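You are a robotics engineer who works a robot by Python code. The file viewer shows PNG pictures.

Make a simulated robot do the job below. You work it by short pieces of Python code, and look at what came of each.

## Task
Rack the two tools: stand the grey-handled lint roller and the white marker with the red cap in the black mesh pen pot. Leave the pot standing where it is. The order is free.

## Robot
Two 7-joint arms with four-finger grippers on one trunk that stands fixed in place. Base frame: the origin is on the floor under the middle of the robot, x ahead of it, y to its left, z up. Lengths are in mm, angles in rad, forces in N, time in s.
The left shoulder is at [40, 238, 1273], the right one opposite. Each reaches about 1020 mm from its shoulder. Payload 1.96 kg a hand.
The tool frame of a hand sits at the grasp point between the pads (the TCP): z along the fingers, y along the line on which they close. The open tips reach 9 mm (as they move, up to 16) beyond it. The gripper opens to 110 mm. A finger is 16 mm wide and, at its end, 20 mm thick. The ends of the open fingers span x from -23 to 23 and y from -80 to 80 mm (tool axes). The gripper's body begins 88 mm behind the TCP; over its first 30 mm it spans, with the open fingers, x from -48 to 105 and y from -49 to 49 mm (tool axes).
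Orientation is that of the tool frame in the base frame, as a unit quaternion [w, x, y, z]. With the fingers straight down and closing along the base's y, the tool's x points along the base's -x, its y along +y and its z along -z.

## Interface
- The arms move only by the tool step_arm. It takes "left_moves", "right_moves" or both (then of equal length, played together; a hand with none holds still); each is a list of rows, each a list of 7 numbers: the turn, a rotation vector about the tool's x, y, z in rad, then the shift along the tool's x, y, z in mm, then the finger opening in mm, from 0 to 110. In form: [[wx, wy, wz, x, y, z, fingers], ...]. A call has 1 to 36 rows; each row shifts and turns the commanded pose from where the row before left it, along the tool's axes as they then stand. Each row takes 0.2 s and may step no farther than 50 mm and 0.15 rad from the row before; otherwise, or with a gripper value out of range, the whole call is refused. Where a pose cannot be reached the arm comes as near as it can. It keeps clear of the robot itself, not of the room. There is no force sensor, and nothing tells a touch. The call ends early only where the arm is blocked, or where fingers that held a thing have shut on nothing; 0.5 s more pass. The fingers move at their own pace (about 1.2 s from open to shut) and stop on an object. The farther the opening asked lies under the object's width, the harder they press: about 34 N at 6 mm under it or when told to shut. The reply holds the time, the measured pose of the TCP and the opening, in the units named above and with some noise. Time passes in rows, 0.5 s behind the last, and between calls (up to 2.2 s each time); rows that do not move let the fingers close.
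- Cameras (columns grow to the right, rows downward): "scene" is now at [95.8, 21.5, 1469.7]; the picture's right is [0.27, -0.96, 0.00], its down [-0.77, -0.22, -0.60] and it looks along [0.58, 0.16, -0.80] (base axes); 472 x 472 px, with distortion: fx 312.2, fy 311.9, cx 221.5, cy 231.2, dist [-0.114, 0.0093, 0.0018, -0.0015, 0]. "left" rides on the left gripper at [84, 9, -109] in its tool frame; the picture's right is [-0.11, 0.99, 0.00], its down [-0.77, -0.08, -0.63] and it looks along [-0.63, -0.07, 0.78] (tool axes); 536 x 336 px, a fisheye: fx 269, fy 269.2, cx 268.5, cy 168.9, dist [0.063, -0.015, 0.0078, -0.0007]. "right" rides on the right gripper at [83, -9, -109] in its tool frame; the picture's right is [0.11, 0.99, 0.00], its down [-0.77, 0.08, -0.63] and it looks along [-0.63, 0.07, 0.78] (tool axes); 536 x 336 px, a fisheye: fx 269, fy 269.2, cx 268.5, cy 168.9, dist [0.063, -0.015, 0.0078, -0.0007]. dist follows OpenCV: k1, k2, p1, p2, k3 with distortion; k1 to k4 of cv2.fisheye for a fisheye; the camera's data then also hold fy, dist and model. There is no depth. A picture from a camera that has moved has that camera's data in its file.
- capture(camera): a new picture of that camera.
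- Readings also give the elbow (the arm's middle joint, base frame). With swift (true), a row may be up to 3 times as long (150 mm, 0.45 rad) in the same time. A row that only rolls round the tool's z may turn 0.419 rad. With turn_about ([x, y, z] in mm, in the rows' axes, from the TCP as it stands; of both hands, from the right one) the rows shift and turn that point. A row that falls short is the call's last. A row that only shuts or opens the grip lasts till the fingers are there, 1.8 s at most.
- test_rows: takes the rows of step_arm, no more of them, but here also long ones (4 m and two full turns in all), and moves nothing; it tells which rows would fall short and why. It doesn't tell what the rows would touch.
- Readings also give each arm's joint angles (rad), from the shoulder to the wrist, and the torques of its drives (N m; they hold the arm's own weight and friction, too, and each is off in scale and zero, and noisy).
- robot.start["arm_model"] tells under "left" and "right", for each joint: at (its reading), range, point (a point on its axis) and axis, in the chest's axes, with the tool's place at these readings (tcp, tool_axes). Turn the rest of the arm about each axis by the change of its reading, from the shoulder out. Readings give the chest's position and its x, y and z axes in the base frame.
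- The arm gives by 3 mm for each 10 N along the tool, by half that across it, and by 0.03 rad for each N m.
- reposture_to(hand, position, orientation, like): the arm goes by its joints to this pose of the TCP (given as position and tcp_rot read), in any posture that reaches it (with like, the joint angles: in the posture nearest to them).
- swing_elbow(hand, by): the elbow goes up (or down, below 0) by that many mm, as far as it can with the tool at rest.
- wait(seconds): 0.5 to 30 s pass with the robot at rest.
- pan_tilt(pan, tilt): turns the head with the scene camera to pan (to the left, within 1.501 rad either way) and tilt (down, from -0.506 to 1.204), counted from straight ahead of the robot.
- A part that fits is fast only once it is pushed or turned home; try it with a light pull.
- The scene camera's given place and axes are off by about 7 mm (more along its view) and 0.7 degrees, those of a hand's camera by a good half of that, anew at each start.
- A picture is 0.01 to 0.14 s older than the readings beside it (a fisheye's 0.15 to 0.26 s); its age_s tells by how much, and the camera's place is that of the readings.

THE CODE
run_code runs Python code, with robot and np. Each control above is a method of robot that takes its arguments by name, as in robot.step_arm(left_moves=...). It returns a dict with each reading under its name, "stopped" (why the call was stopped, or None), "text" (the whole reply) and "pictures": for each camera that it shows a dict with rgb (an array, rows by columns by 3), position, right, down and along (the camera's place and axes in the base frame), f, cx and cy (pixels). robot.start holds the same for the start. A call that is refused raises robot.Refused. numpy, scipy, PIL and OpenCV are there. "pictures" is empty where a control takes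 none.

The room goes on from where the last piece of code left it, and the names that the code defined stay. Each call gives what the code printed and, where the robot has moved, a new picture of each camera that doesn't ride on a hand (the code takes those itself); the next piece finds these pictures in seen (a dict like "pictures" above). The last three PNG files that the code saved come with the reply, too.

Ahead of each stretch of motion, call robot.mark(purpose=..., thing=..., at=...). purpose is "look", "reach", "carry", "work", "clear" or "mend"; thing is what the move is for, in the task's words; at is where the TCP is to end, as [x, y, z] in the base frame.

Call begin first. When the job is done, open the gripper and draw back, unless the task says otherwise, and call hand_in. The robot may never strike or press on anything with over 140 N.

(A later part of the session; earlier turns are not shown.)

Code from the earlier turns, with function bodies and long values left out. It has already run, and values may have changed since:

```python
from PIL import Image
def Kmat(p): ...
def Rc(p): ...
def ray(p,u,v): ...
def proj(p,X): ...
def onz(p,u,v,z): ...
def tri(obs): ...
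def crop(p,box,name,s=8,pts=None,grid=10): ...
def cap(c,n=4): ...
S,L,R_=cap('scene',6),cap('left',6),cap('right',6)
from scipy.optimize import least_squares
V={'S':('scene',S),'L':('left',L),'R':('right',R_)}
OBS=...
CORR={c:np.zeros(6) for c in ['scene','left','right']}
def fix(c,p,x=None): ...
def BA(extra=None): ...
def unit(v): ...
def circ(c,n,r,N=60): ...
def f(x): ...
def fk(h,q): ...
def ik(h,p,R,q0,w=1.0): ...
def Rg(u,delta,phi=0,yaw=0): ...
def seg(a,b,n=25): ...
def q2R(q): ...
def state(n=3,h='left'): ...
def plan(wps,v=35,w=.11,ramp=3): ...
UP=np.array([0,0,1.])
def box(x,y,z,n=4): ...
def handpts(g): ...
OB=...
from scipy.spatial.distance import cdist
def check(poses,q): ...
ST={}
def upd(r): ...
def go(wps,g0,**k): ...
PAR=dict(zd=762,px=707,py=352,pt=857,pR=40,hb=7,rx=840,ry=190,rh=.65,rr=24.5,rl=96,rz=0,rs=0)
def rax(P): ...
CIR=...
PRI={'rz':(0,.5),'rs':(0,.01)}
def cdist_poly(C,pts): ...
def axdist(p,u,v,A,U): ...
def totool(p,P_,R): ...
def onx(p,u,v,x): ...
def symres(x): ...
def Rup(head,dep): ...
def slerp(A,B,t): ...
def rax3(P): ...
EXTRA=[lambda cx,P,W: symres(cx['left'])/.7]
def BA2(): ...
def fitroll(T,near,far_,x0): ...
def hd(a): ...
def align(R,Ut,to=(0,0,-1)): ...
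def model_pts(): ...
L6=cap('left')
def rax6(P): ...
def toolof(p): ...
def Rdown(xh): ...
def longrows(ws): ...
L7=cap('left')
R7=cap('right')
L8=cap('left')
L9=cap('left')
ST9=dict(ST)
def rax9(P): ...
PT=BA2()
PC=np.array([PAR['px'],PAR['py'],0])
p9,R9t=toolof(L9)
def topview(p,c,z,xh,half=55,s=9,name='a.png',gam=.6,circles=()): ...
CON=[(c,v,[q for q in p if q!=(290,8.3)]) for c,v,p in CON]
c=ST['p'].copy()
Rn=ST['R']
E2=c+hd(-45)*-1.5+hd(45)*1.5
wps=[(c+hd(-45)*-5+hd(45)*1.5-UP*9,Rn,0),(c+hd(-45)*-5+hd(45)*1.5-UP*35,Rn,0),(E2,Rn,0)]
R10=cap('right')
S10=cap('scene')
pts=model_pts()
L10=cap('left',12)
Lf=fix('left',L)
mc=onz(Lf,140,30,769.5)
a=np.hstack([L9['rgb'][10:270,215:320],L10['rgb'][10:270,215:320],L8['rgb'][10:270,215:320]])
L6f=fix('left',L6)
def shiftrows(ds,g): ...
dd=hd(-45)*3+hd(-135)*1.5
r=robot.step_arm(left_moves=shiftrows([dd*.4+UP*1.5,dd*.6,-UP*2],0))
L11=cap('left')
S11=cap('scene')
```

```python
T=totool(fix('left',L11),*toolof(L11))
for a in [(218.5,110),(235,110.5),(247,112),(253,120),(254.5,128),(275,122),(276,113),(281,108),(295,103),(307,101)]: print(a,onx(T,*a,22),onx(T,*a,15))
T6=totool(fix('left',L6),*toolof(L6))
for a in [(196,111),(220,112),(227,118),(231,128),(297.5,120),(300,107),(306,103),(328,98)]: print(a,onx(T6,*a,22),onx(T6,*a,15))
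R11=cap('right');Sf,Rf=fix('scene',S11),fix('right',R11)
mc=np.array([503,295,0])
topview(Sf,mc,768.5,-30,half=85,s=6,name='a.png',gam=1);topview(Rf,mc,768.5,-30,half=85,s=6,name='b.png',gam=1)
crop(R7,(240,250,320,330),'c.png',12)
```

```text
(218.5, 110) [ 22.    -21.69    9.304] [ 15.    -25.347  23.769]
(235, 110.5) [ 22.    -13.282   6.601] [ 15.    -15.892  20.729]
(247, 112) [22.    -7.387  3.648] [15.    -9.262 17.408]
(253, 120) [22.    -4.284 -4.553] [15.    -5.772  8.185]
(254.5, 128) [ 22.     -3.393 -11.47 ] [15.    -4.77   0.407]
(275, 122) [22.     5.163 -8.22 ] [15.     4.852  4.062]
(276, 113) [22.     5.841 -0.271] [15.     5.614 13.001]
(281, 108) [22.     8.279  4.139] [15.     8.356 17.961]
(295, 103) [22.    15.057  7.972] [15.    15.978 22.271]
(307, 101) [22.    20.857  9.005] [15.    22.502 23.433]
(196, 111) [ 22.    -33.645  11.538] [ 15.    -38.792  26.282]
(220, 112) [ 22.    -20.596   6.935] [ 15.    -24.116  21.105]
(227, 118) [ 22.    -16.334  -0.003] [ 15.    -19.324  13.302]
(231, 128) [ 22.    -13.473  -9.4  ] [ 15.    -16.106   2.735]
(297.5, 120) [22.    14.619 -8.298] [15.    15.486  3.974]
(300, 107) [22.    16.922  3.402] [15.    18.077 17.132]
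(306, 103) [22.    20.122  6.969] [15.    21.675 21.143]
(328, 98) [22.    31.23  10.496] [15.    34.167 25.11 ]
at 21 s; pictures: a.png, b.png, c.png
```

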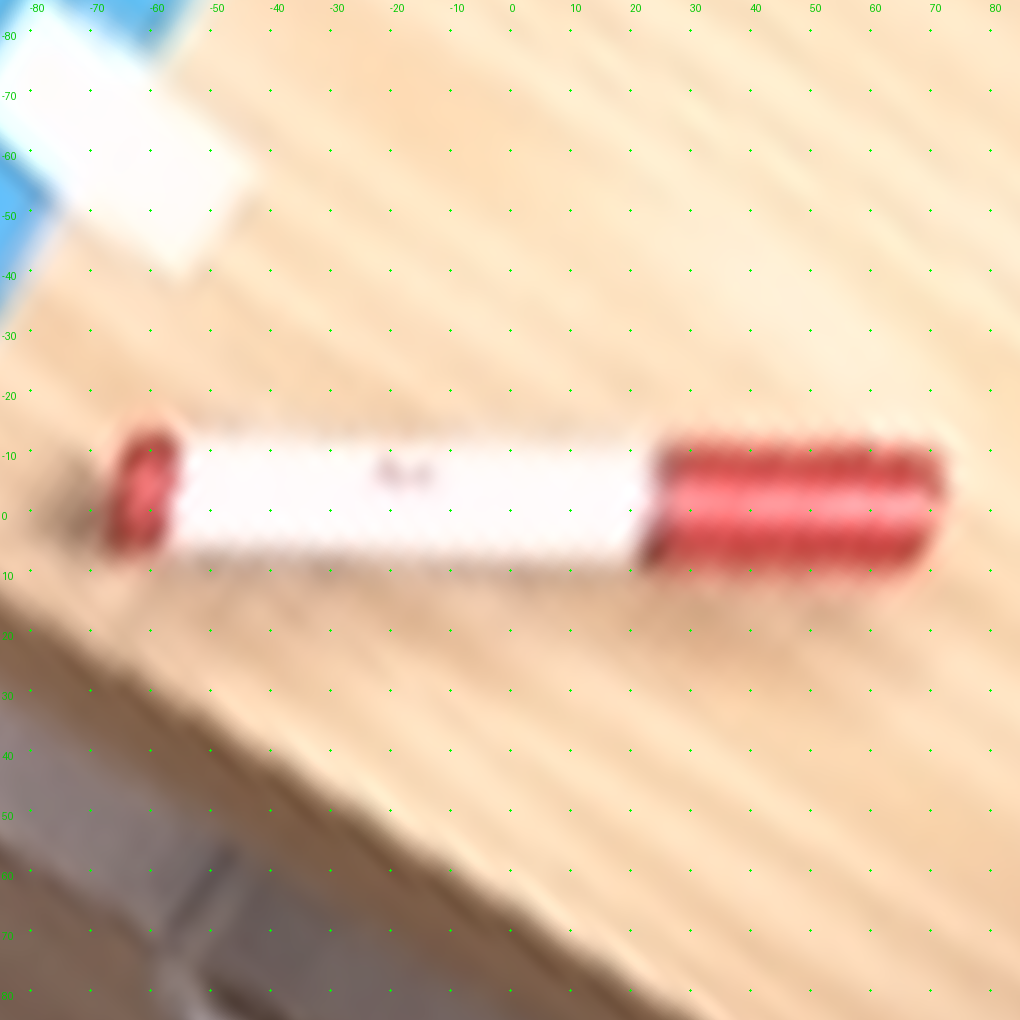

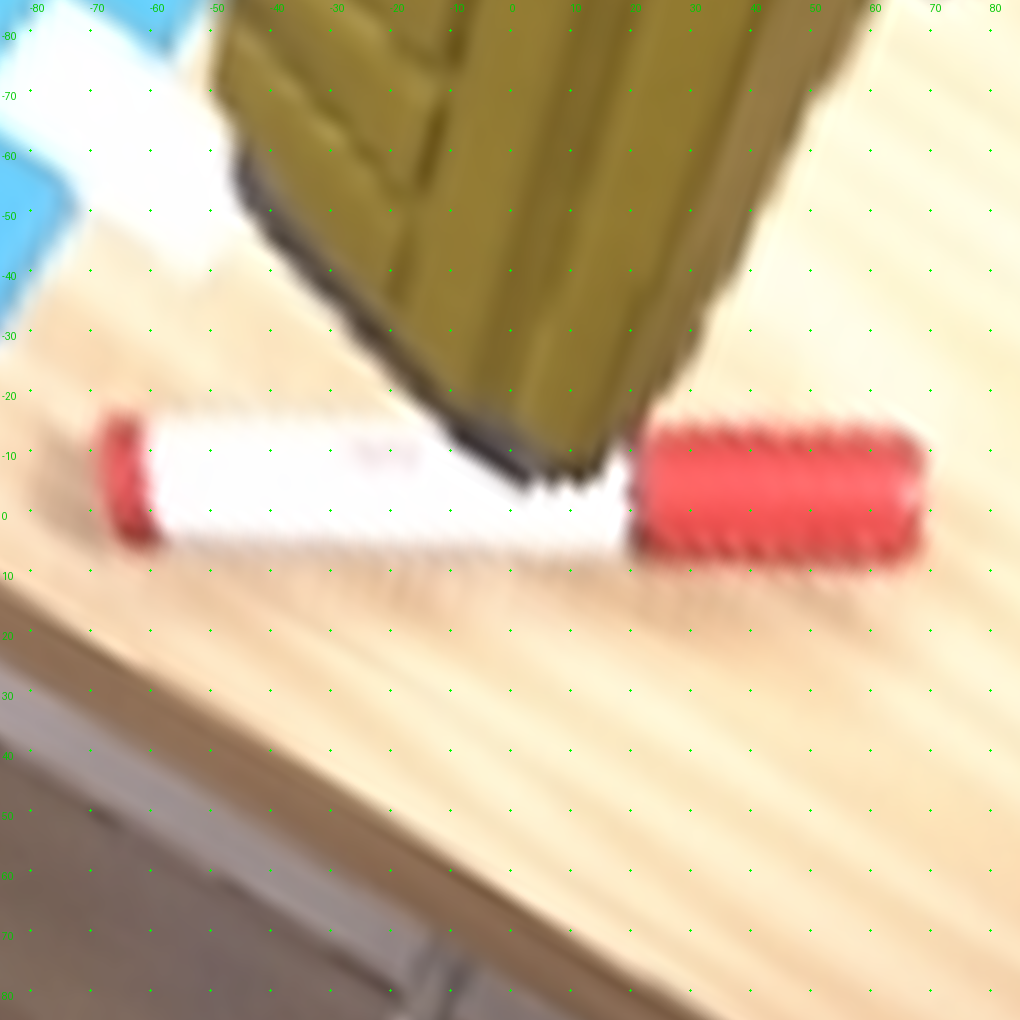

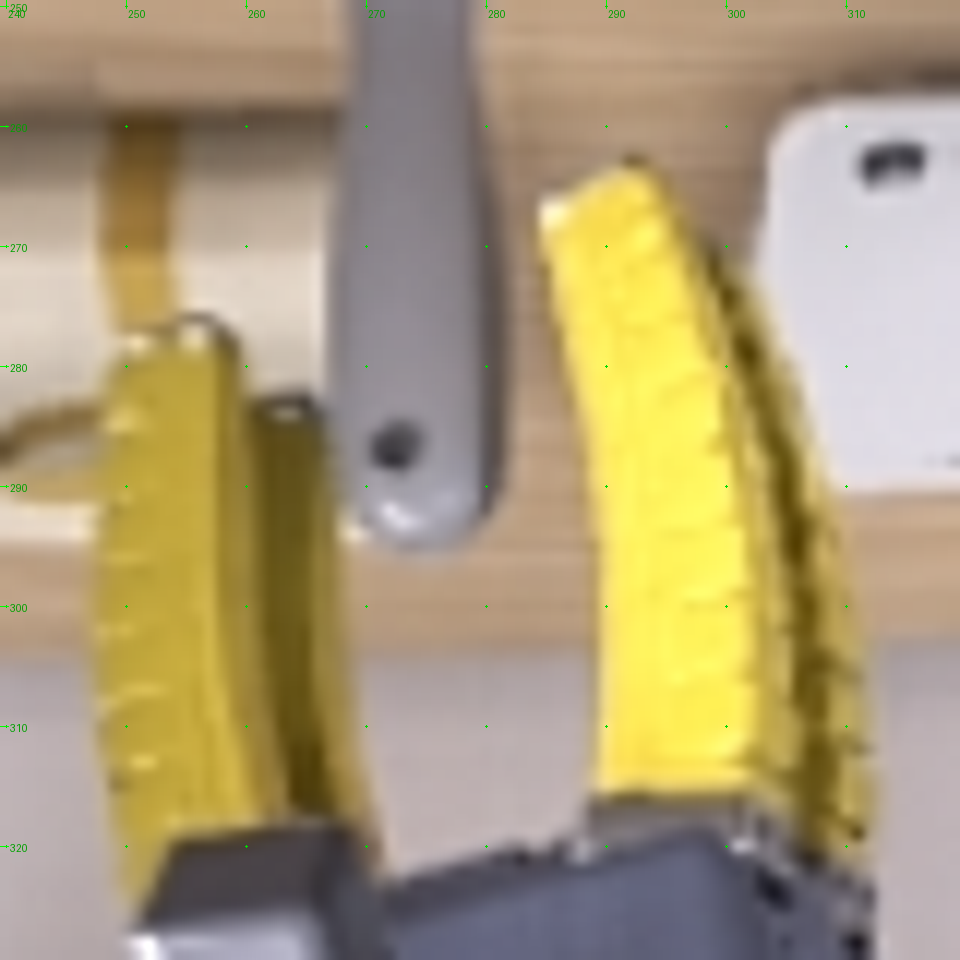

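```python
MG=mc+hd(-30)*-46+hd(-120)*-3.3+UP*774.5;RM=Rdown(149);print(MG)
c=np.array([719.4,350.3,931.3]);ST['p']=c
wps=[(c+hd(141)*48+UP*3,Rdown(141),48),(c*.5+MG*.5+[0,30,45],Rdown(145),48),(MG+UP*45,RM,44)]
rows,poses=plan([(c,ST['R'],48)]+wps,v=36,ramp=3)
OB['roller']=(seg([720,349,860],[720,349,985]),15)
t=robot.test_rows(left_moves=rows)['text'];print(t);_=check(poses,ST['q'])
assert 'every row' in t
robot.mark(purpose='clear',thing='grey-handled lint roller',at=c.round().tolist())
r=robot.step_arm(left_moves=[[0,0,0,0,0,0,48]]);upd(r)
L12=cap('left');crop(fix('left',L12),(150,0,390,280),'a.png',3,grid=50)
topview(fix('left',L12),PC,857,-45,name='b.png',circles=[(0,0,40),(11,0,25.7)])
```

```text
[464.813 320.858 774.5  ]
every row is in reach
[719. 350. 931.] e0.0 [ 1.05  0.54 -0.78  1.15  1.76 -2.26  0.49] elb [ 392.  445. 1099.] {'panel': (243, 227), 'post': (328, 371), 'pot': (56, 172), 'rhand': (320, 283), 'roller': (16, 29)} desk 154
[715. 356. 932.] e0.0 [ 1.04  0.55 -0.78  1.17  1.77 -2.27  0.5 ] elb [ 388.  451. 1098.] {'panel': (248, 233), 'post': (335, 377), 'pot': (57, 174), 'rhand': (322, 287), 'roller': (10, 30)} desk 155
[702. 370. 934.] e0.0 [ 1.03  0.59 -0.77  1.22  1.8  -2.28  0.52] elb [ 377.  467. 1097.] {'panel': (262, 250), 'post': (349, 391), 'pot': (58, 173), 'rhand': (324, 298), 'roller': (3, 35)} desk 157
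[676. 380. 934.] e0.0 [ 0.99  0.66 -0.78  1.33  1.86 -2.29  0.58] elb [ 357.  492. 1095.] {'panel': (278, 268), 'post': (362, 403), 'pot': (59, 173), 'rhand': (317, 305), 'roller': (21, 45)} desk 157
[646. 377. 925.] e0.0 [ 0.94  0.72 -0.8   1.46  1.89 -2.28  0.66] elb [ 335.  513. 1087.] {'panel': (288, 277), 'post': (362, 402), 'pot': (50, 166), 'rhand': (296, 295), 'roller': (26, 52)} desk 148
[617. 371. 911.] e0.0 [ 0.89  0.76 -0.81  1.57  1.89 -2.25  0.74] elb [ 315.  527. 1079.] {'panel': (298, 284), 'post': (360, 399), 'pot': (42, 157), 'rhand': (275, 279), 'roller': (35, 62)} desk 134
[589. 365. 896.] e0.0 [ 0.83  0.8  -0.81  1.67  1.88 -2.21  0.8 ] elb [ 296.  539. 1070.] {'panel': (308, 291), 'post': (359, 396), 'pot': (49, 153), 'rhand': (255, 264), 'roller': (53, 78)} desk 119
[561. 358. 882.] e0.0 [ 0.77  0.83 -0.82  1.75  1.85 -2.18  0.85] elb [ 277.  549. 1063.] {'panel': (318, 298), 'post': (360, 395), 'pot': (69, 153), 'rhand': (235, 248), 'roller': (76, 99)} desk 105
[533. 349. 866.] e0.0 [ 0.72  0.85 -0.82  1.83  1.82 -2.15  0.9 ] elb [ 260.  556. 1055.] {'panel': (328, 304), 'post': (363, 395), 'pot': (95, 157), 'rhand': (219, 230), 'roller': (100, 122)} desk 89
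[507. 339. 850.] e0.0 [ 0.66  0.87 -0.82  1.9   1.78 -2.12  0.95] elb [ 244.  560. 1046.] {'panel': (338, 310), 'post': (366, 395), 'pot': (120, 165), 'rhand': (205, 213), 'roller': (125, 146)} desk 73
[484. 330. 834.] e0.0 [ 0.6   0.87 -0.83  1.96  1.73 -2.09  0.99] elb [ 230.  562. 1037.] {'panel': (346, 315), 'post': (370, 395), 'pot': (130, 174), 'rhand': (196, 199), 'roller': (147, 169)} desk 57
[470. 324. 824.] e0.0 [ 0.57  0.88 -0.83  1.99  1.7  -2.08  1.01] elb [ 222.  562. 1031.] {'panel': (350, 319), 'post': (374, 396), 'pot': (138, 181), 'rhand': (192, 191), 'roller': (161, 183)} desk 47
[465. 321. 820.] e0.0 [ 0.56  0.87 -0.84  2.    1.69 -2.07  1.01] elb [ 219.  562. 1028.] {'panel': (352, 320), 'post': (375, 396), 'pot': (142, 184), 'rhand': (191, 188), 'roller': (167, 189)} desk 43
stopped None t 21.7 p [717.7 351.9 927.6] g 48.9 q [ 1.044  0.538 -0.773  1.157  1.754 -2.253  0.487] tau [31.18, 7.29, 7.76, 7.82, -0.01, -0.11, -0.07] elbow [391.2, 448.2, 1096.9]
at 22 s; pictures: scene, a.png, b.png
```

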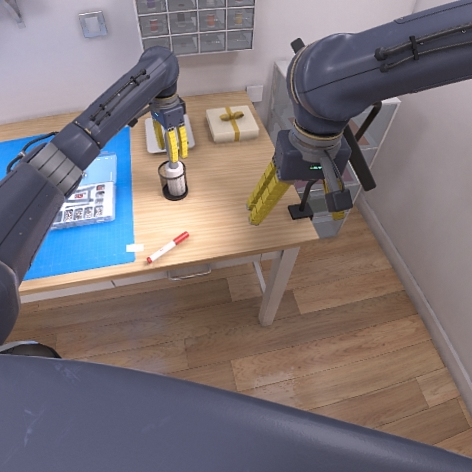

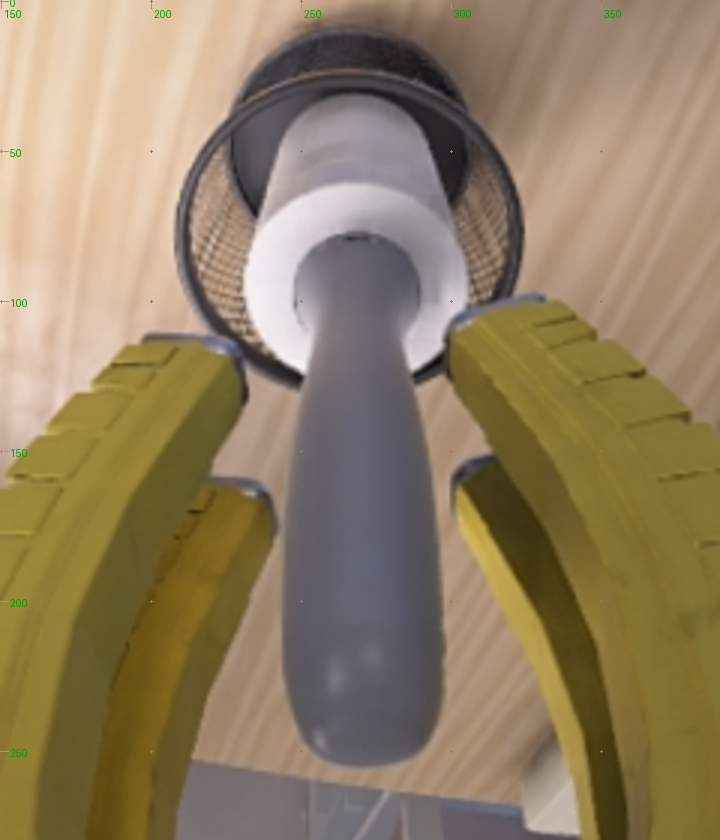

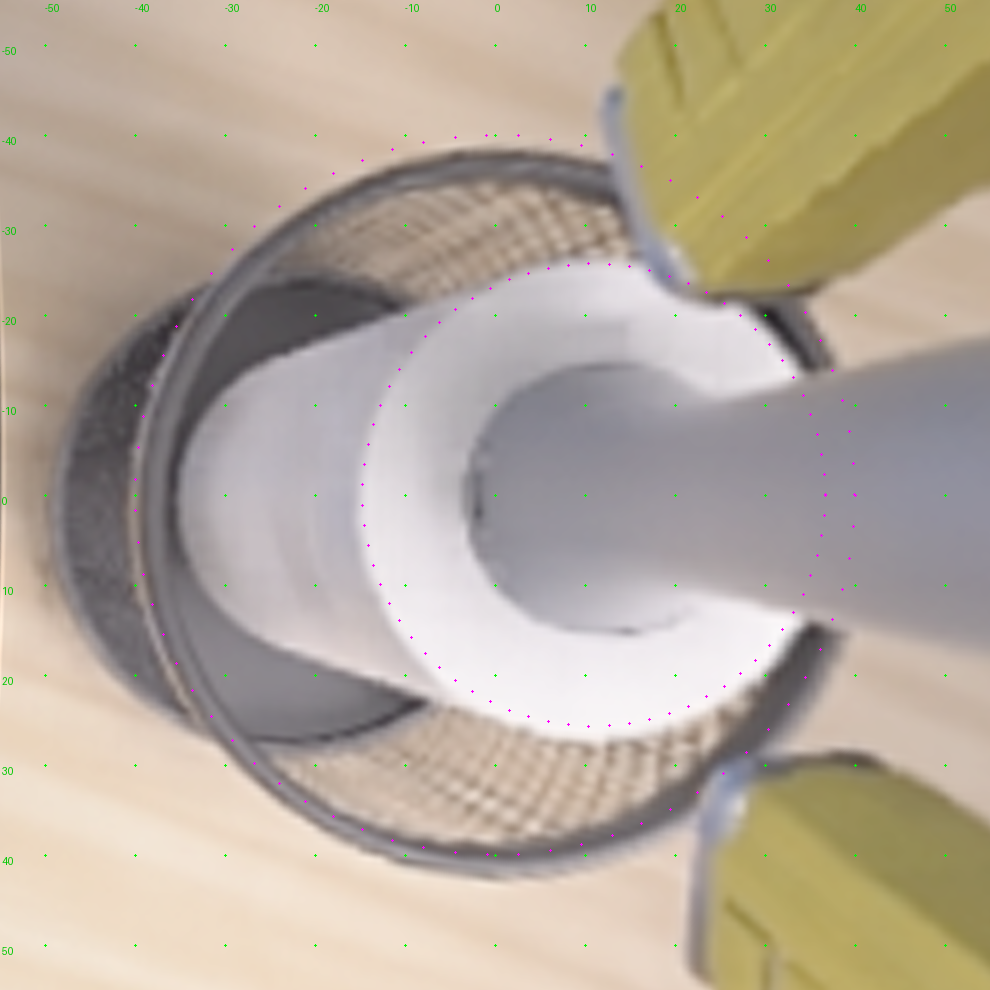

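```python
c=(ST['p']+toolof(L12)[0])/2;ST['p']=c;print(c)
wps=[(c+hd(141)*22+UP*2,Rdown(141),48),(c+hd(141)*46+UP*4,Rdown(141),48),(np.array([640,388,922]),Rdown(142),48),(MG+UP*42,RM,40)]
rows,poses=plan([(c,ST['R'],48)]+wps,v=36,ramp=3)
print([int(cdist(handpts(g)@R.T+p,OB['roller'][0]).min()-15) for p,R,g in poses])
robot.mark(purpose='reach',thing='white marker with the red cap',at=(MG+UP*42).round().tolist())
r=go(wps,48,v=36,ramp=3)
L13=cap('left');S13=cap('scene');R13=cap('right');ST13=dict(ST)
crop(fix('left',L13),(0,0,536,336),'a.png',2,seg(MG+hd(149)*20-UP*6,MG-hd(149)*116-UP*6,15),grid=50)
topview(fix('left',L13),MG,768.5,-31,half=125,s=4,name='b.png',gam=1)
```

```text
[718.244 350.88  927.544]
[15, 10, 8, 21, 31, 49, 70, 91, 112, 133, 151, 162, 167]
stopped None t 24.4 p [463.5 318.  815.7] g 42.1 q [ 0.543  0.86  -0.82   1.993  1.682 -2.089  1.021] tau [18.77, 15.7, 8.61, 7.19, -0.03, -0.11, -0.06] elbow [216.5, 555.4, 1023.3]
12 rows; err [-1.313 -2.858 -0.8  ] [0.005 0.003 0.001]
at 24 s; pictures: scene, a.png, b.png
```

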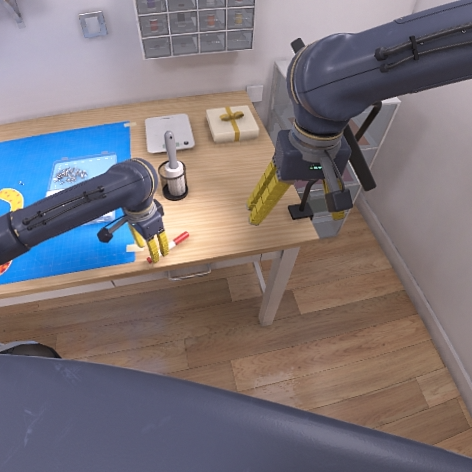

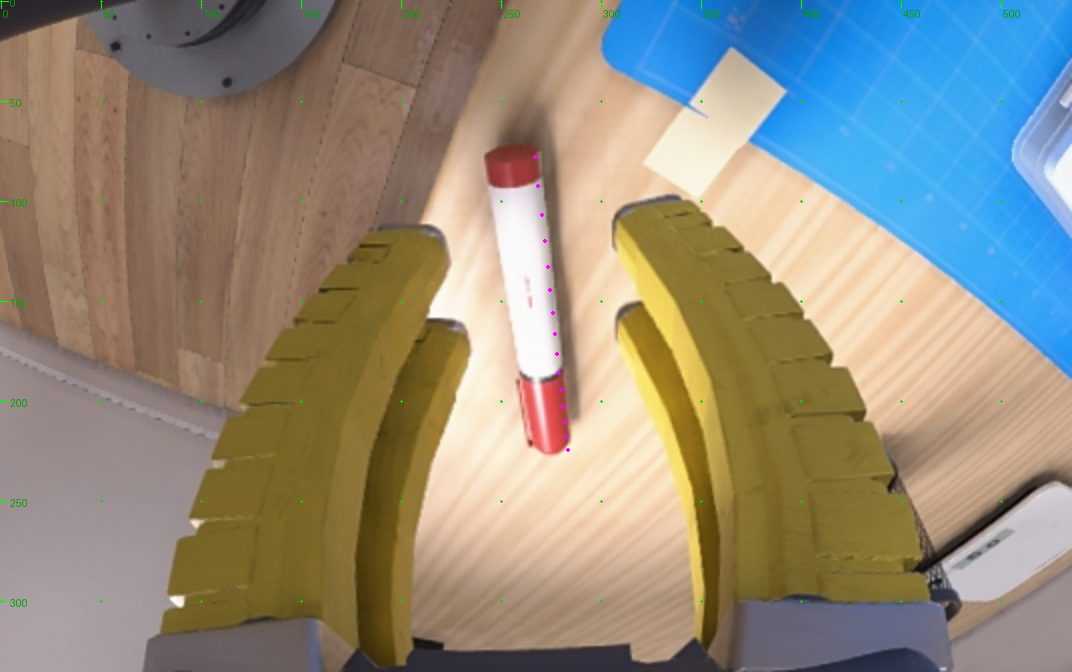

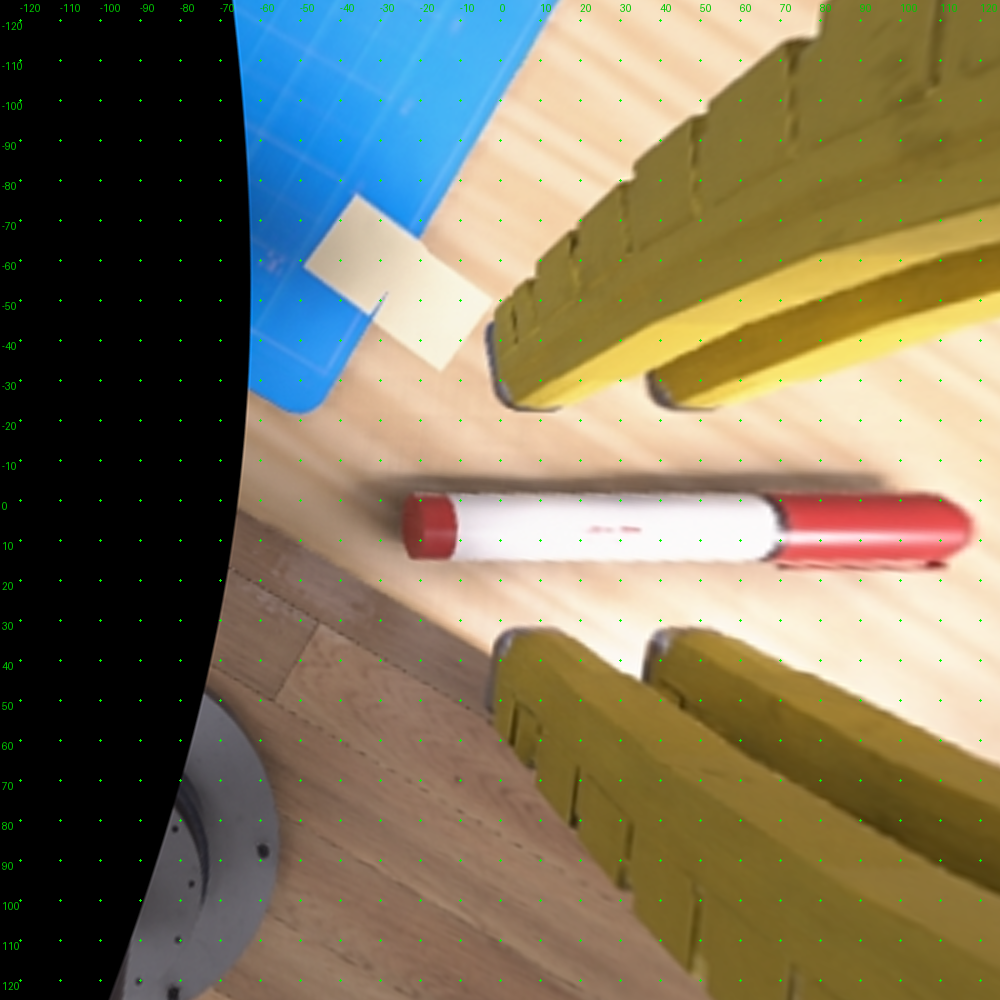

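```python
L14=cap('left');print(toolof(L14)[0],toolof(L13)[0],L14['age_s'])
crop(fix('left',L14),(230,10,410,240),'a.png',5,np.array([PT[k] for k in ['ta','tb','tc','capend','capjoint','tail']]))
crop(fix('left',L13),(230,10,410,240),'b.png',5,np.array([PT[k] for k in ['ta','tb','tc','capend','capjoint','tail']]))
crop(L,(195,0,260,30),'c.png',12,grid=5)
```

```text
[465.294 318.253 814.994] [465.294 318.253 814.994] 0.236
at 24 s; pictures: a.png, b.png, c.png
```

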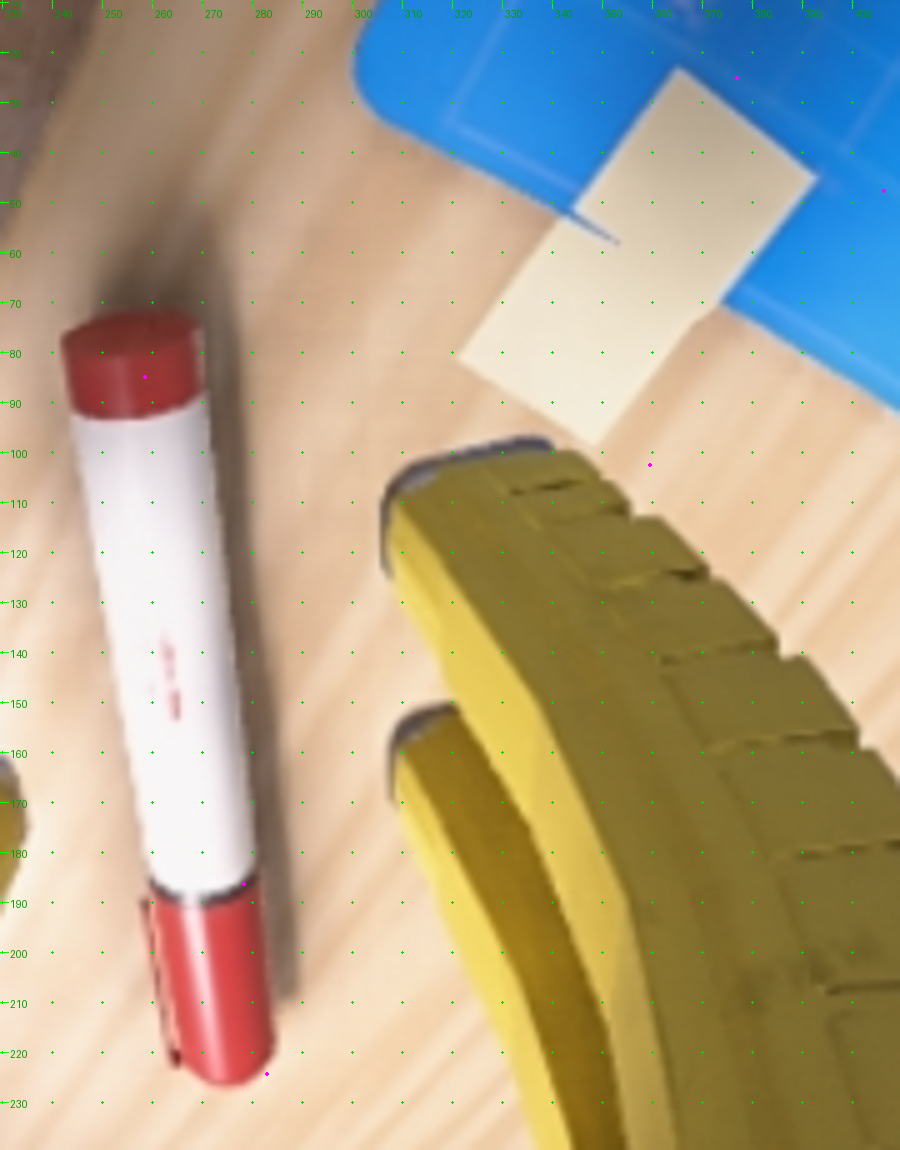

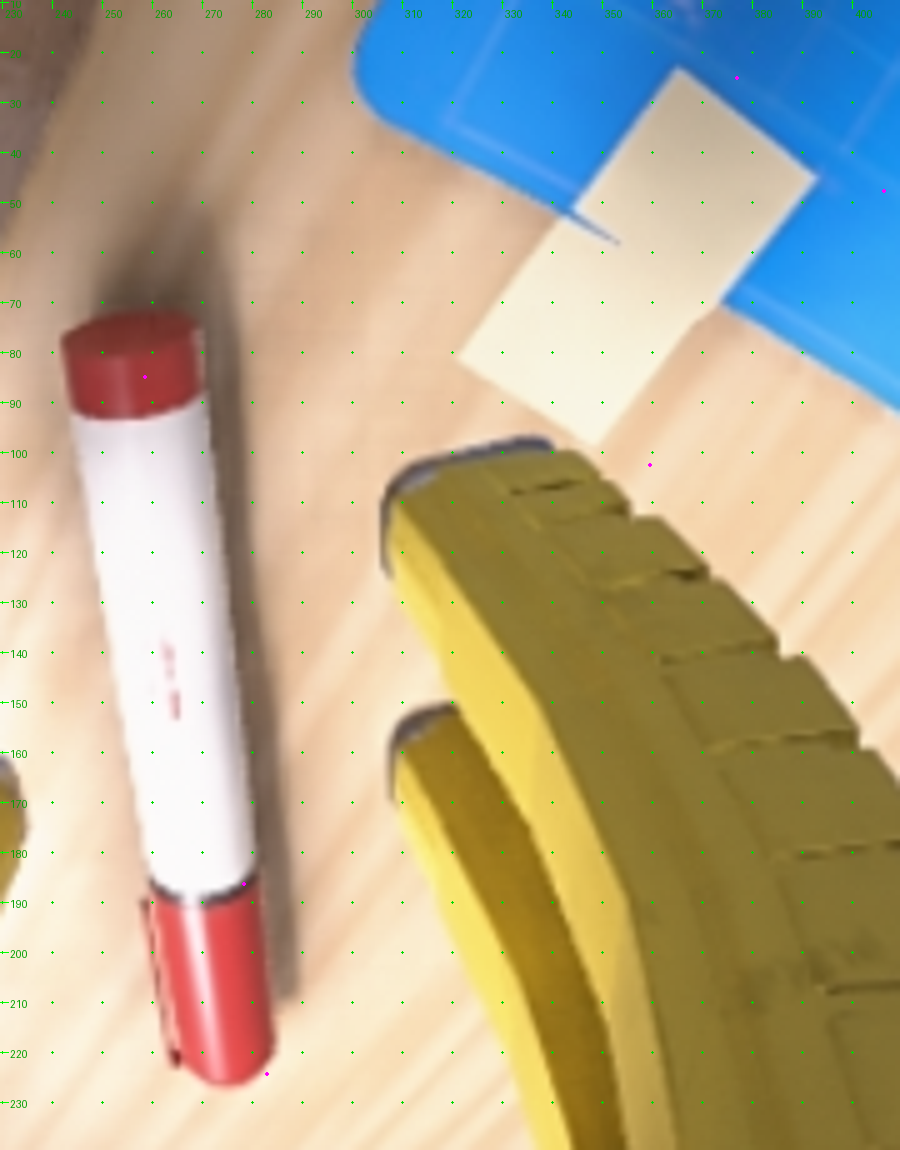

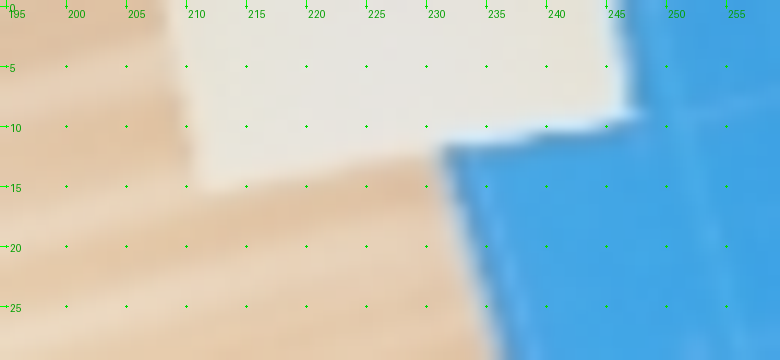

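```python
V['L14']=('left',L14)
OBS['ta'][1].append(('L14',348.5,99));OBS['tb'][1].append(('L14',393.3,45));OBS['tc'][1].append(('L14',365.3,22.7))
OBS['tail'][1].append(('L14',255.3,77));OBS['capjoint'][1].append(('L14',270,185.5))
OBS['mlogo']=(16.5,[('L14',263.8,145.5),('S',161,249.5),('R',398.5,135.7)])
OBS['btn'][1].append(('L7',292.5,219));V['L7']=('left',L7)
def BA2():
    names=list(OBS);X0=[tri([(fix(*V[v]),a,b) for v,a,b in OBS[n][1]])[0] for n in names]
    cs=['scene','left','right'];ks=list(PAR);lv=[v for v in V if V[v][0]!='scene'];o1=18+len(ks);o=o1+6*len(lv)
    sig=np.r_[[.008]*3,4,4,7,[.005]*3,2.5,2.5,4,[.005]*3,2.5,2.5,4];sv=np.tile([.002]*3+[1.]*3,len(lv))
    def f(x,show=False):
        cx={c:x[6*i:6*i+6] for i,c in enumerate(cs)};P=dict(zip(ks,x[18:o1]))
        W={v:fix(c,p,cx[c]+(x[o1+6*lv.index(v):o1+6*lv.index(v)+6] if v in lv else 0)) for v,(c,p) in V.items()}
        r=list(x[:18]/sig)+[(P[k]-m)/s for k,(m,s) in PRI.items()]+list(x[o1:o]/sv)
        for i,n in enumerate(names):
            X=x[o+3*i:o+3+3*i]
            if OBS[n][0] is not None: r.append((X[2]-P['zd']-OBS[n][0])/1.0)
            for v,a,b in OBS[n][1]:
                e=proj(W[v],X)[0]-[a,b];r+=list(e/.5)
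                if show and abs(e).max()>1: print('  off',n,v,e)
        for c,v,pts in CON:
            e=cdist_poly(proj(W[v],circ(*CIR[c](P),90)),pts);r+=list(e/.7)
            if show and abs(e).max()>1: print('  off',c,v,e)
        for g in EXTRA: r+=list(g(cx,P,W))
        return np.array(r)
    s=least_squares(f,np.r_[np.ravel([CORR[c] for c in cs]),[PAR[k] for k in ks],np.zeros(6*len(lv)),np.ravel(X0)],loss='soft_l1',f_scale=2,x_scale='jac',max_nfev=10)
    sd=np.sqrt(np.diag(np.linalg.inv(s.jac.T@s.jac)));f(s.x,True)
    for i,c in enumerate(cs): CORR[c]=s.x[6*i:6*i+6]; print(c,CORR[c][:3]*1000,CORR[c][3:])
    for i,v in enumerate(lv): print('  ',v,(s.x[o1+6*i:o1+6*i+6]*[1e3,1e3,1e3,1,1,1]).round(1))
    for i,k in enumerate(ks): PAR[k]=s.x[18+i];print(k,round(PAR[k],3),'+-',round(sd[18+i],2),end='; ')
    print('rms',np.sqrt(np.mean(s.fun**2)),'max',np.abs(s.fun).max())
    return {n:s.x[o+3*i:o+3+3*i] for i,n in enumerate(names)}
PT=BA2();print([PT[k] for k in ['ta','tb','tc','tail','capjoint','capend','mlogo']])
ZD=PAR['zd'];topview(fix('left',L14),MG+hd(-31)*40,ZD+8.4,-31,half=80,s=6,name='b.png',gam=1)
```

```text
off pband L [ 1.107  1.409 -0.109]
  off rn L2 [-0.083 -0.139 -0.43  -0.067 -0.475 -1.324  0.024]
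  off ptopout L9 [-0.519 -0.591 -1.556 -0.296 -0.555 -0.448]
  off pband L9 [0.059 0.307 1.184 0.32 ]
scene [-5.415 -3.49  -7.576] [ -1.098  -0.209 -12.939]
left [-6.112  3.897  7.224] [-0.178  3.193  2.671]
right [-3.662  4.616 -1.26 ] [ 1.17  -1.063 -2.067]
   L [-0.6  0.7 -1.9  0.7  0.2 -0.3]
   R [-0.5 -0.8  0.2 -0.4 -0.2 -0.2]
   L2 [ 0.9  0.1  2.3 -0.5  0.4 -0.1]
   R2 [ 0.1  1.  -0.2  0.4 -0.   0. ]
   L3 [ 0.2 -0.4 -2.6  0.1 -1.3  0.1]
   L6 [-0.8  0.7 -0.3  0.5 -0.1  0.1]
   R6 [ 0.   0.  -0.1  0.  -0.   0.1]
   L9 [-1.4 -1.  -0.4 -1.4  0.5  1.1]
   R9 [-0.2  0.4 -0.1  0.2  0.1 -0.1]
   L8 [ 0.1  0.4  0.2  0.2  0.1 -0.2]
   L14 [-0.2  1.3  1.2  3.8  1.2 -0.7]
   L7 [ 1.  -0.4 -0.  -0.2 -0.6  0.1]
zd 759.206 +- 2.12; px 711.037 +- 0.93; py 356.829 +- 0.77; pt 857.092 +- 2.1; pR 40.158 +- 0.22; hb 9.078 +- 0.48; rx 867.03 +- 1.5; ry 215.123 +- 1.28; rh 0.704 +- 0.01; rr 25.842 +- 0.19; rl 99.172 +- 1.66; rz -0.05 +- 0.47; rs 0.006 +- 0.01; r3x 862.676 +- 1.52; r3y 219.686 +- 1.2; r3h 0.705 +- 0.01; sx 782.575 +- 1.21; sy 194.072 +- 0.84; sz 859.61 +- 2.54; sa 0.026 +- 0.01; sb -0.066 +- 0.01; tx 718.632 +- 1.12; ty 346.786 +- 0.87; tz 969.051 +- 2.8; ta -0.005 +- 0.01; tb 0.01 +- 0.01; pRi 38.152 +- 0.37; rms 0.5602956791856133 max 3.754067411120944
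[array([497.706, 368.989, 759.141]), array([479.62 , 412.456, 761.16 ]), array([457.31 , 402.775, 761.07 ]), array([444.767, 329.688, 769.247]), array([519.842, 284.027, 769.665]), array([560.768, 259.689, 768.758]), array([484.034, 305.724, 775.452])]
at 24 s; pictures: b.png
```

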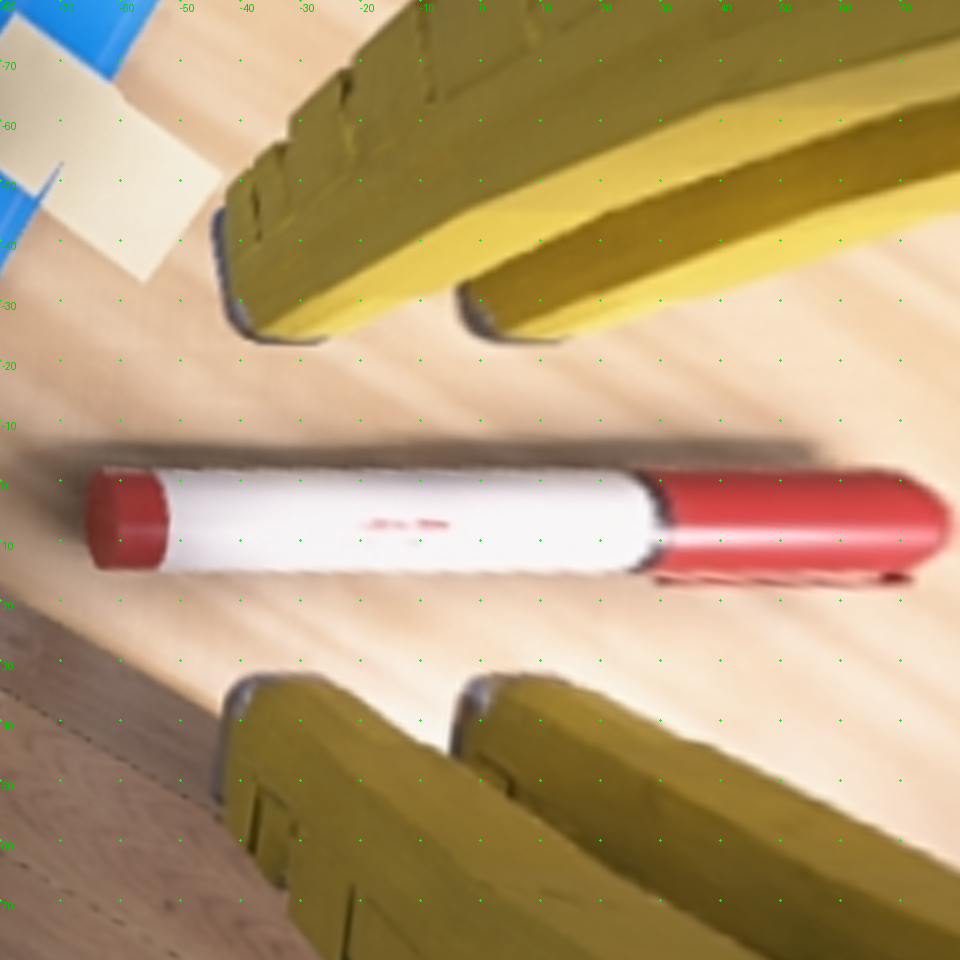

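```python
r=robot.wait(seconds=0.5);upd(r)
L15=cap('left');print(toolof(L15)[0]);ST15=dict(ST)
crop(fix('left',L15),(230,10,410,240),'a.png',5,np.array([PT[k] for k in ['ta','tb','tc','capend','capjoint','tail']]))
```

```text
stopped None t 24.9 p [463.8 318.4 815.9] g 42.1 q [ 0.543  0.86  -0.819  1.991  1.684 -2.089  1.019] tau [18.73, 15.9, 8.57, 7.05, 0.01, -0.14, -0.09] elbow [216.5, 555.4, 1023.3]
[465.569 318.536 815.17 ]
at 25 s; pictures: scene, a.png
```

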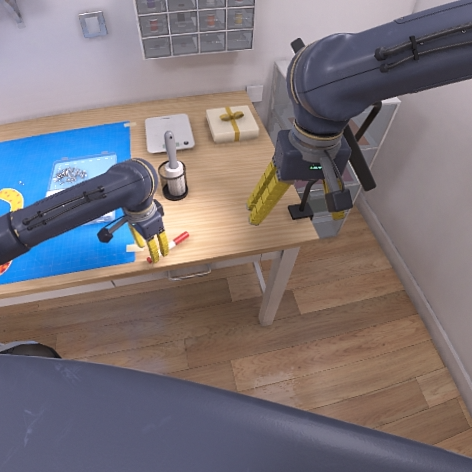

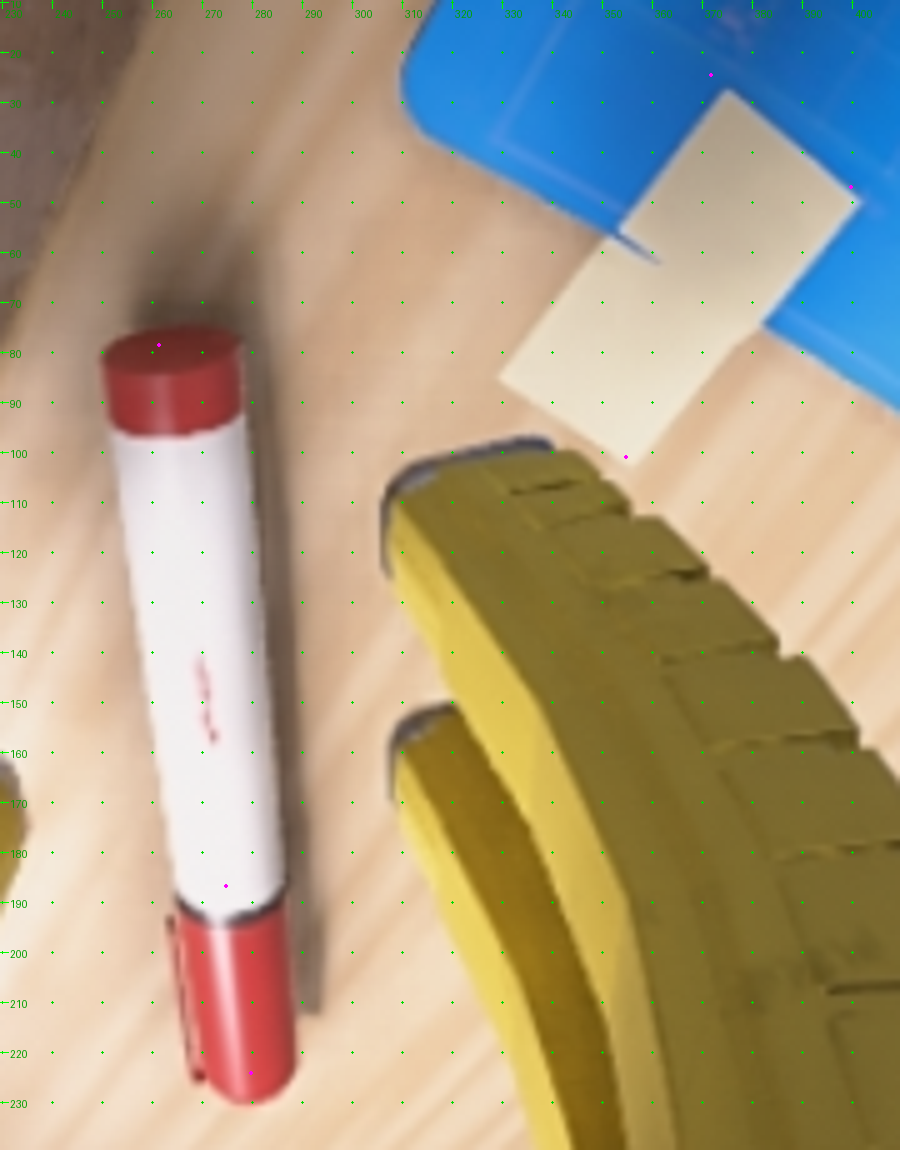

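```python
for n in OBS: OBS[n][1][:]=[o for o in OBS[n][1] if o[0]!='L14']
del V['L14'];V['L15']=('left',L15)
OBS['ta'][1].append(('L15',356.3,103));OBS['tb'][1].append(('L15',402,49.7));OBS['tc'][1].append(('L15',375,27.2))
OBS['tail'][1].append(('L15',263.7,79.5));OBS['mlogo'][1].append(('L15',271,149.5))
import types
src_unsettled=['L2','L3','L6','L9','L7']
def BA2():
    names=list(OBS);X0=[tri([(fix(*V[v]),a,b) for v,a,b in OBS[n][1]])[0] for n in names]
    cs=['scene','left','right'];ks=list(PAR);lv=[v for v in V if V[v][0]!='scene'];o1=18+len(ks);o=o1+6*len(lv)
    sig=np.r_[[.008]*3,4,4,8,[.005]*3,2.5,2.5,4,[.005]*3,2.5,2.5,4];sv=np.ravel([[.003]*3+[2.5]*3 if v in src_unsettled else [.002]*3+[.8]*3 for v in lv])
    def f(x,show=False):
        cx={c:x[6*i:6*i+6] for i,c in enumerate(cs)};P=dict(zip(ks,x[18:o1]))
        W={v:fix(c,p,cx[c]+(x[o1+6*lv.index(v):o1+6*lv.index(v)+6] if v in lv else 0)) for v,(c,p) in V.items()}
        r=list(x[:18]/sig)+[(P[k]-m)/s for k,(m,s) in PRI.items()]+list(x[o1:o]/sv)
        for i,n in enumerate(names):
            X=x[o+3*i:o+3+3*i]
            if OBS[n][0] is not None: r.append((X[2]-P['zd']-OBS[n][0])/1.0)
            for v,a,b in OBS[n][1]:
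                e=proj(W[v],X)[0]-[a,b];r+=list(e/.5)
                if show and abs(e).max()>1: print('  off',n,v,e)
        for c,v,pts in CON:
            e=cdist_poly(proj(W[v],circ(*CIR[c](P),90)),pts);r+=list(e/.7)
            if show and abs(e).max()>1: print('  off',c,v,e)
        for g in EXTRA: r+=list(g(cx,P,W))
        return np.array(r)
    s=least_squares(f,np.r_[np.ravel([CORR[c] for c in cs]),[PAR[k] for k in ks],np.zeros(6*len(lv)),np.ravel(X0)],loss='soft_l1',f_scale=2,x_scale='jac',max_nfev=10)
    sd=np.sqrt(np.diag(np.linalg.inv(s.jac.T@s.jac)));f(s.x,True)
    for i,c in enumerate(cs): CORR[c]=s.x[6*i:6*i+6]; print(c,CORR[c][:3]*1000,CORR[c][3:])
    for i,v in enumerate(lv): print('  ',v,(s.x[o1+6*i:o1+6*i+6]*[1e3,1e3,1e3,1,1,1]).round(1))
    for i,k in enumerate(ks): PAR[k]=s.x[18+i];print(k,round(PAR[k],3),'+-',round(sd[18+i],2),end='; ')
    print('rms',np.sqrt(np.mean(s.fun**2)),'max',np.abs(s.fun).max())
    return {n:s.x[o+3*i:o+3+3*i] for i,n in enumerate(names)}
PT=BA2();print([PT[k] for k in ['ta','tb','tc','tail','capjoint','capend','mlogo']])
ZD=PAR['zd'];L15f=fix('left',L15);print(L15f['position'])
topview(L15f,MG+hd(-31)*40,ZD+8.4,-31,half=80,s=6,name='a.png',gam=1)
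topview(L15f,toolof(L15)[0],802,-31,half=50,s=10,name='b.png',gam=1)
```

```text
off pband L [1.023 1.199 0.048]
  off rn L2 [-0.048 -0.12  -0.408 -0.036 -0.458 -1.285  0.048]
  off ptopout L9 [-0.463 -0.395 -1.215 -0.097 -0.495 -0.494]
  off pband L9 [0.124 0.404 1.12  0.25 ]
scene [-5.535 -2.888 -4.954] [-1.733 -0.756 -9.27 ]
left [-7.159  2.764  7.841] [-0.124  2.684  3.763]
right [-3.667  4.307  0.646] [ 1.332 -0.962 -0.109]
   L [-1.1 -0.1 -0.8  0.1  0.5  0.4]
   R [-0.5 -0.9  0.6 -0.3 -0.1 -0.1]
   L2 [ 1.7  1.1  3.  -0.8  0.4 -0.6]
   R2 [ 0.1  1.  -0.2  0.2 -0.   0. ]
   L3 [-0.2 -0.7 -2.   0.3 -1.4 -0.7]
   L6 [-1.2  0.3 -0.1  0.8 -0.8  0.1]
   R6 [-0.1  0.2 -0.2  0.1 -0.   0.1]
   L9 [-1.4 -0.1  0.2 -2.1  0.7  3.1]
   R9 [-0.1  0.3 -0.   0.1  0.  -0. ]
   L8 [-0.   0.5  0.3  0.2  0.1 -0.2]
   L7 [ 0.9 -0.3 -0.  -0.4 -1.4  0.3]
   L15 [ 0.2  0.  -0.2 -0.2 -0.1 -0.3]
zd 759.441 +- 2.57; px 711.486 +- 1.19; py 355.709 +- 0.9; pt 856.852 +- 2.54; pR 39.961 +- 0.23; hb 9.062 +- 0.49; rx 866.526 +- 1.87; ry 214.216 +- 1.46; rh 0.703 +- 0.01; rr 25.674 +- 0.19; rl 98.749 +- 1.68; rz -0.006 +- 0.47; rs 0.007 +- 0.01; r3x 861.907 +- 1.88; r3y 218.928 +- 1.39; r3h 0.703 +- 0.01; sx 782.277 +- 1.57; sy 193.708 +- 1.02; sz 859.412 +- 2.91; sa 0.028 +- 0.01; sb -0.065 +- 0.01; tx 718.968 +- 1.4; ty 345.56 +- 1.07; tz 968.311 +- 3.15; ta -0.003 +- 0.01; tb 0.009 +- 0.01; pRi 37.971 +- 0.4; rms 0.47928004564245524 max 1.835521487021161
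[array([499.096, 368.709, 759.565]), array([481.445, 412.387, 761.774]), array([459.552, 403.17 , 761.181]), array([446.099, 330.112, 768.867]), array([520.638, 284.027, 768.925]), array([561.543, 259.663, 768.84 ]), array([485.553, 305.603, 775.821])]
[401.779 366.122 922.953]
at 25 s; pictures: a.png, b.png
```

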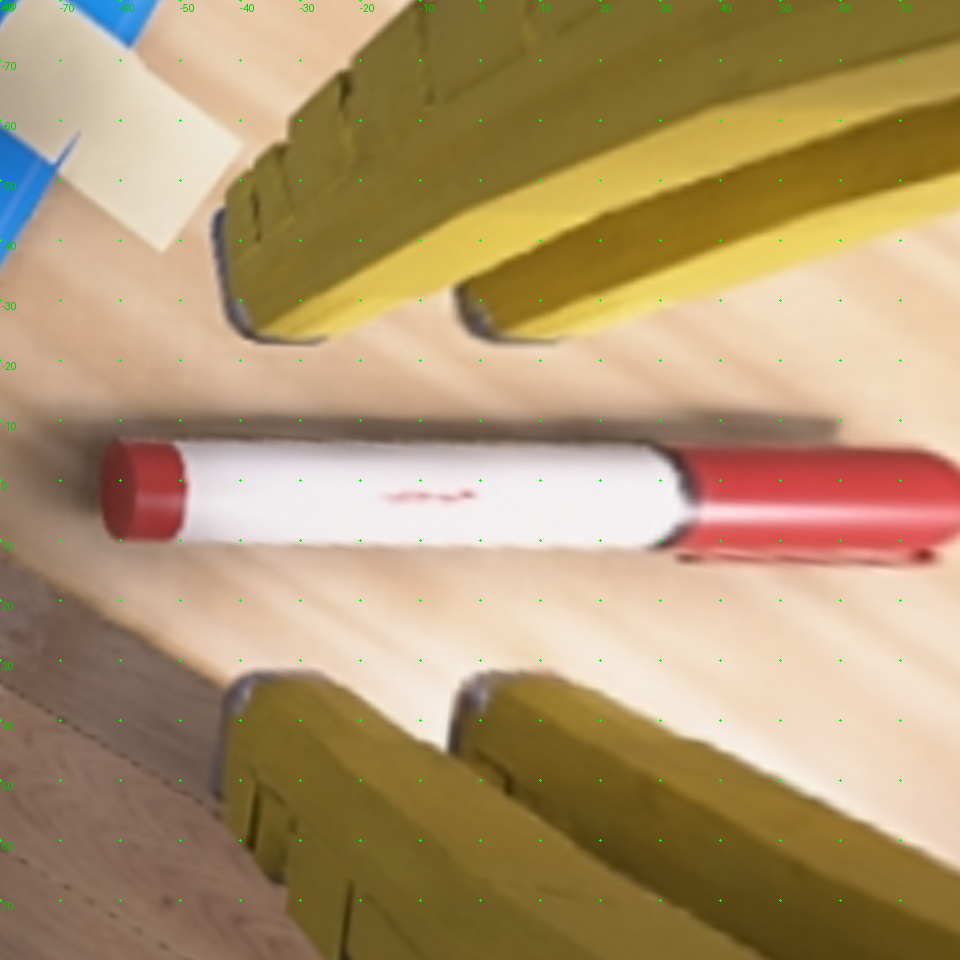

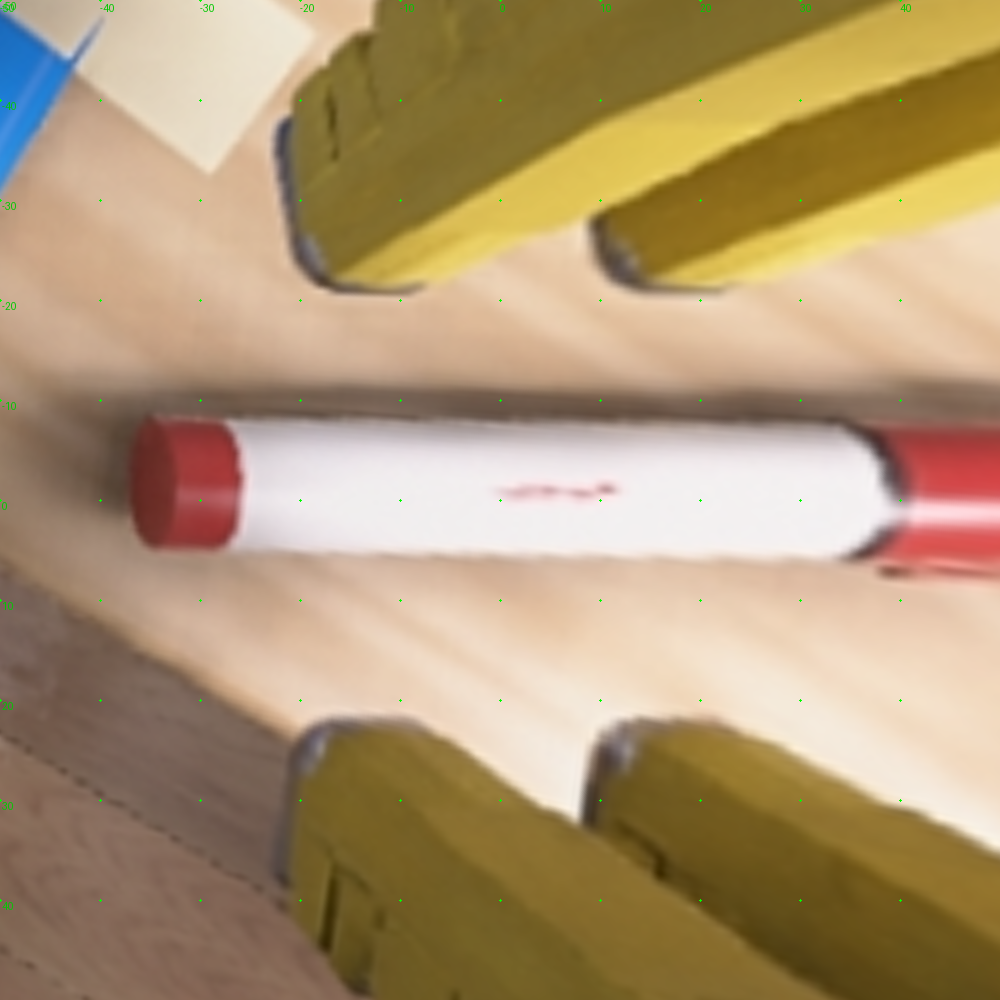

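```python
p15,R15=toolof(L15)
fc=p15+1.5*hd(-31)+.4*hd(-121);tg=MG+1.8*hd(-121)+1.0*hd(-31)
dv=tg-fc;dv[2]=-39.5;print(dv)
ST['p']=p15;ST['R']=slerp(R15,ST15['R'],.5);RM=Rdown(148.3)
robot.mark(purpose='reach',thing='white marker with the red cap',at=(p15+dv).round().tolist())
rows,poses=plan([(p15,ST['R'],32),(p15+dv,RM,28)],v=16,ramp=2)
rows.append([0,0,0,0,0,0,0])
r=robot.step_arm(left_moves=rows);upd(r)
L16=cap('left');S16=cap('scene');R16=cap('right');print(toolof(L16)[0]);ST16=dict(ST)
crop(fix('left',L16),(170,60,370,300),'a.png',4,grid=20);crop(R16,(345,100,460,190),'b.png',8);crop(S16,(125,215,200,280),'c.png',10)
```

```text
[ -1.906   1.379 -39.5  ]
stopped None t 27.3 p [462.8 323.3 778.7] g 10.1 q [ 0.463  0.829 -0.784  1.937  1.574 -2.018  0.909] tau [17.01, 15.58, 7.09, 7.26, -0.04, -0.06, -0.03] elbow [201.9, 548.6, 1000.9]
[463.971 321.631 777.646]
at 27 s; pictures: scene, a.png, b.png, c.png
```

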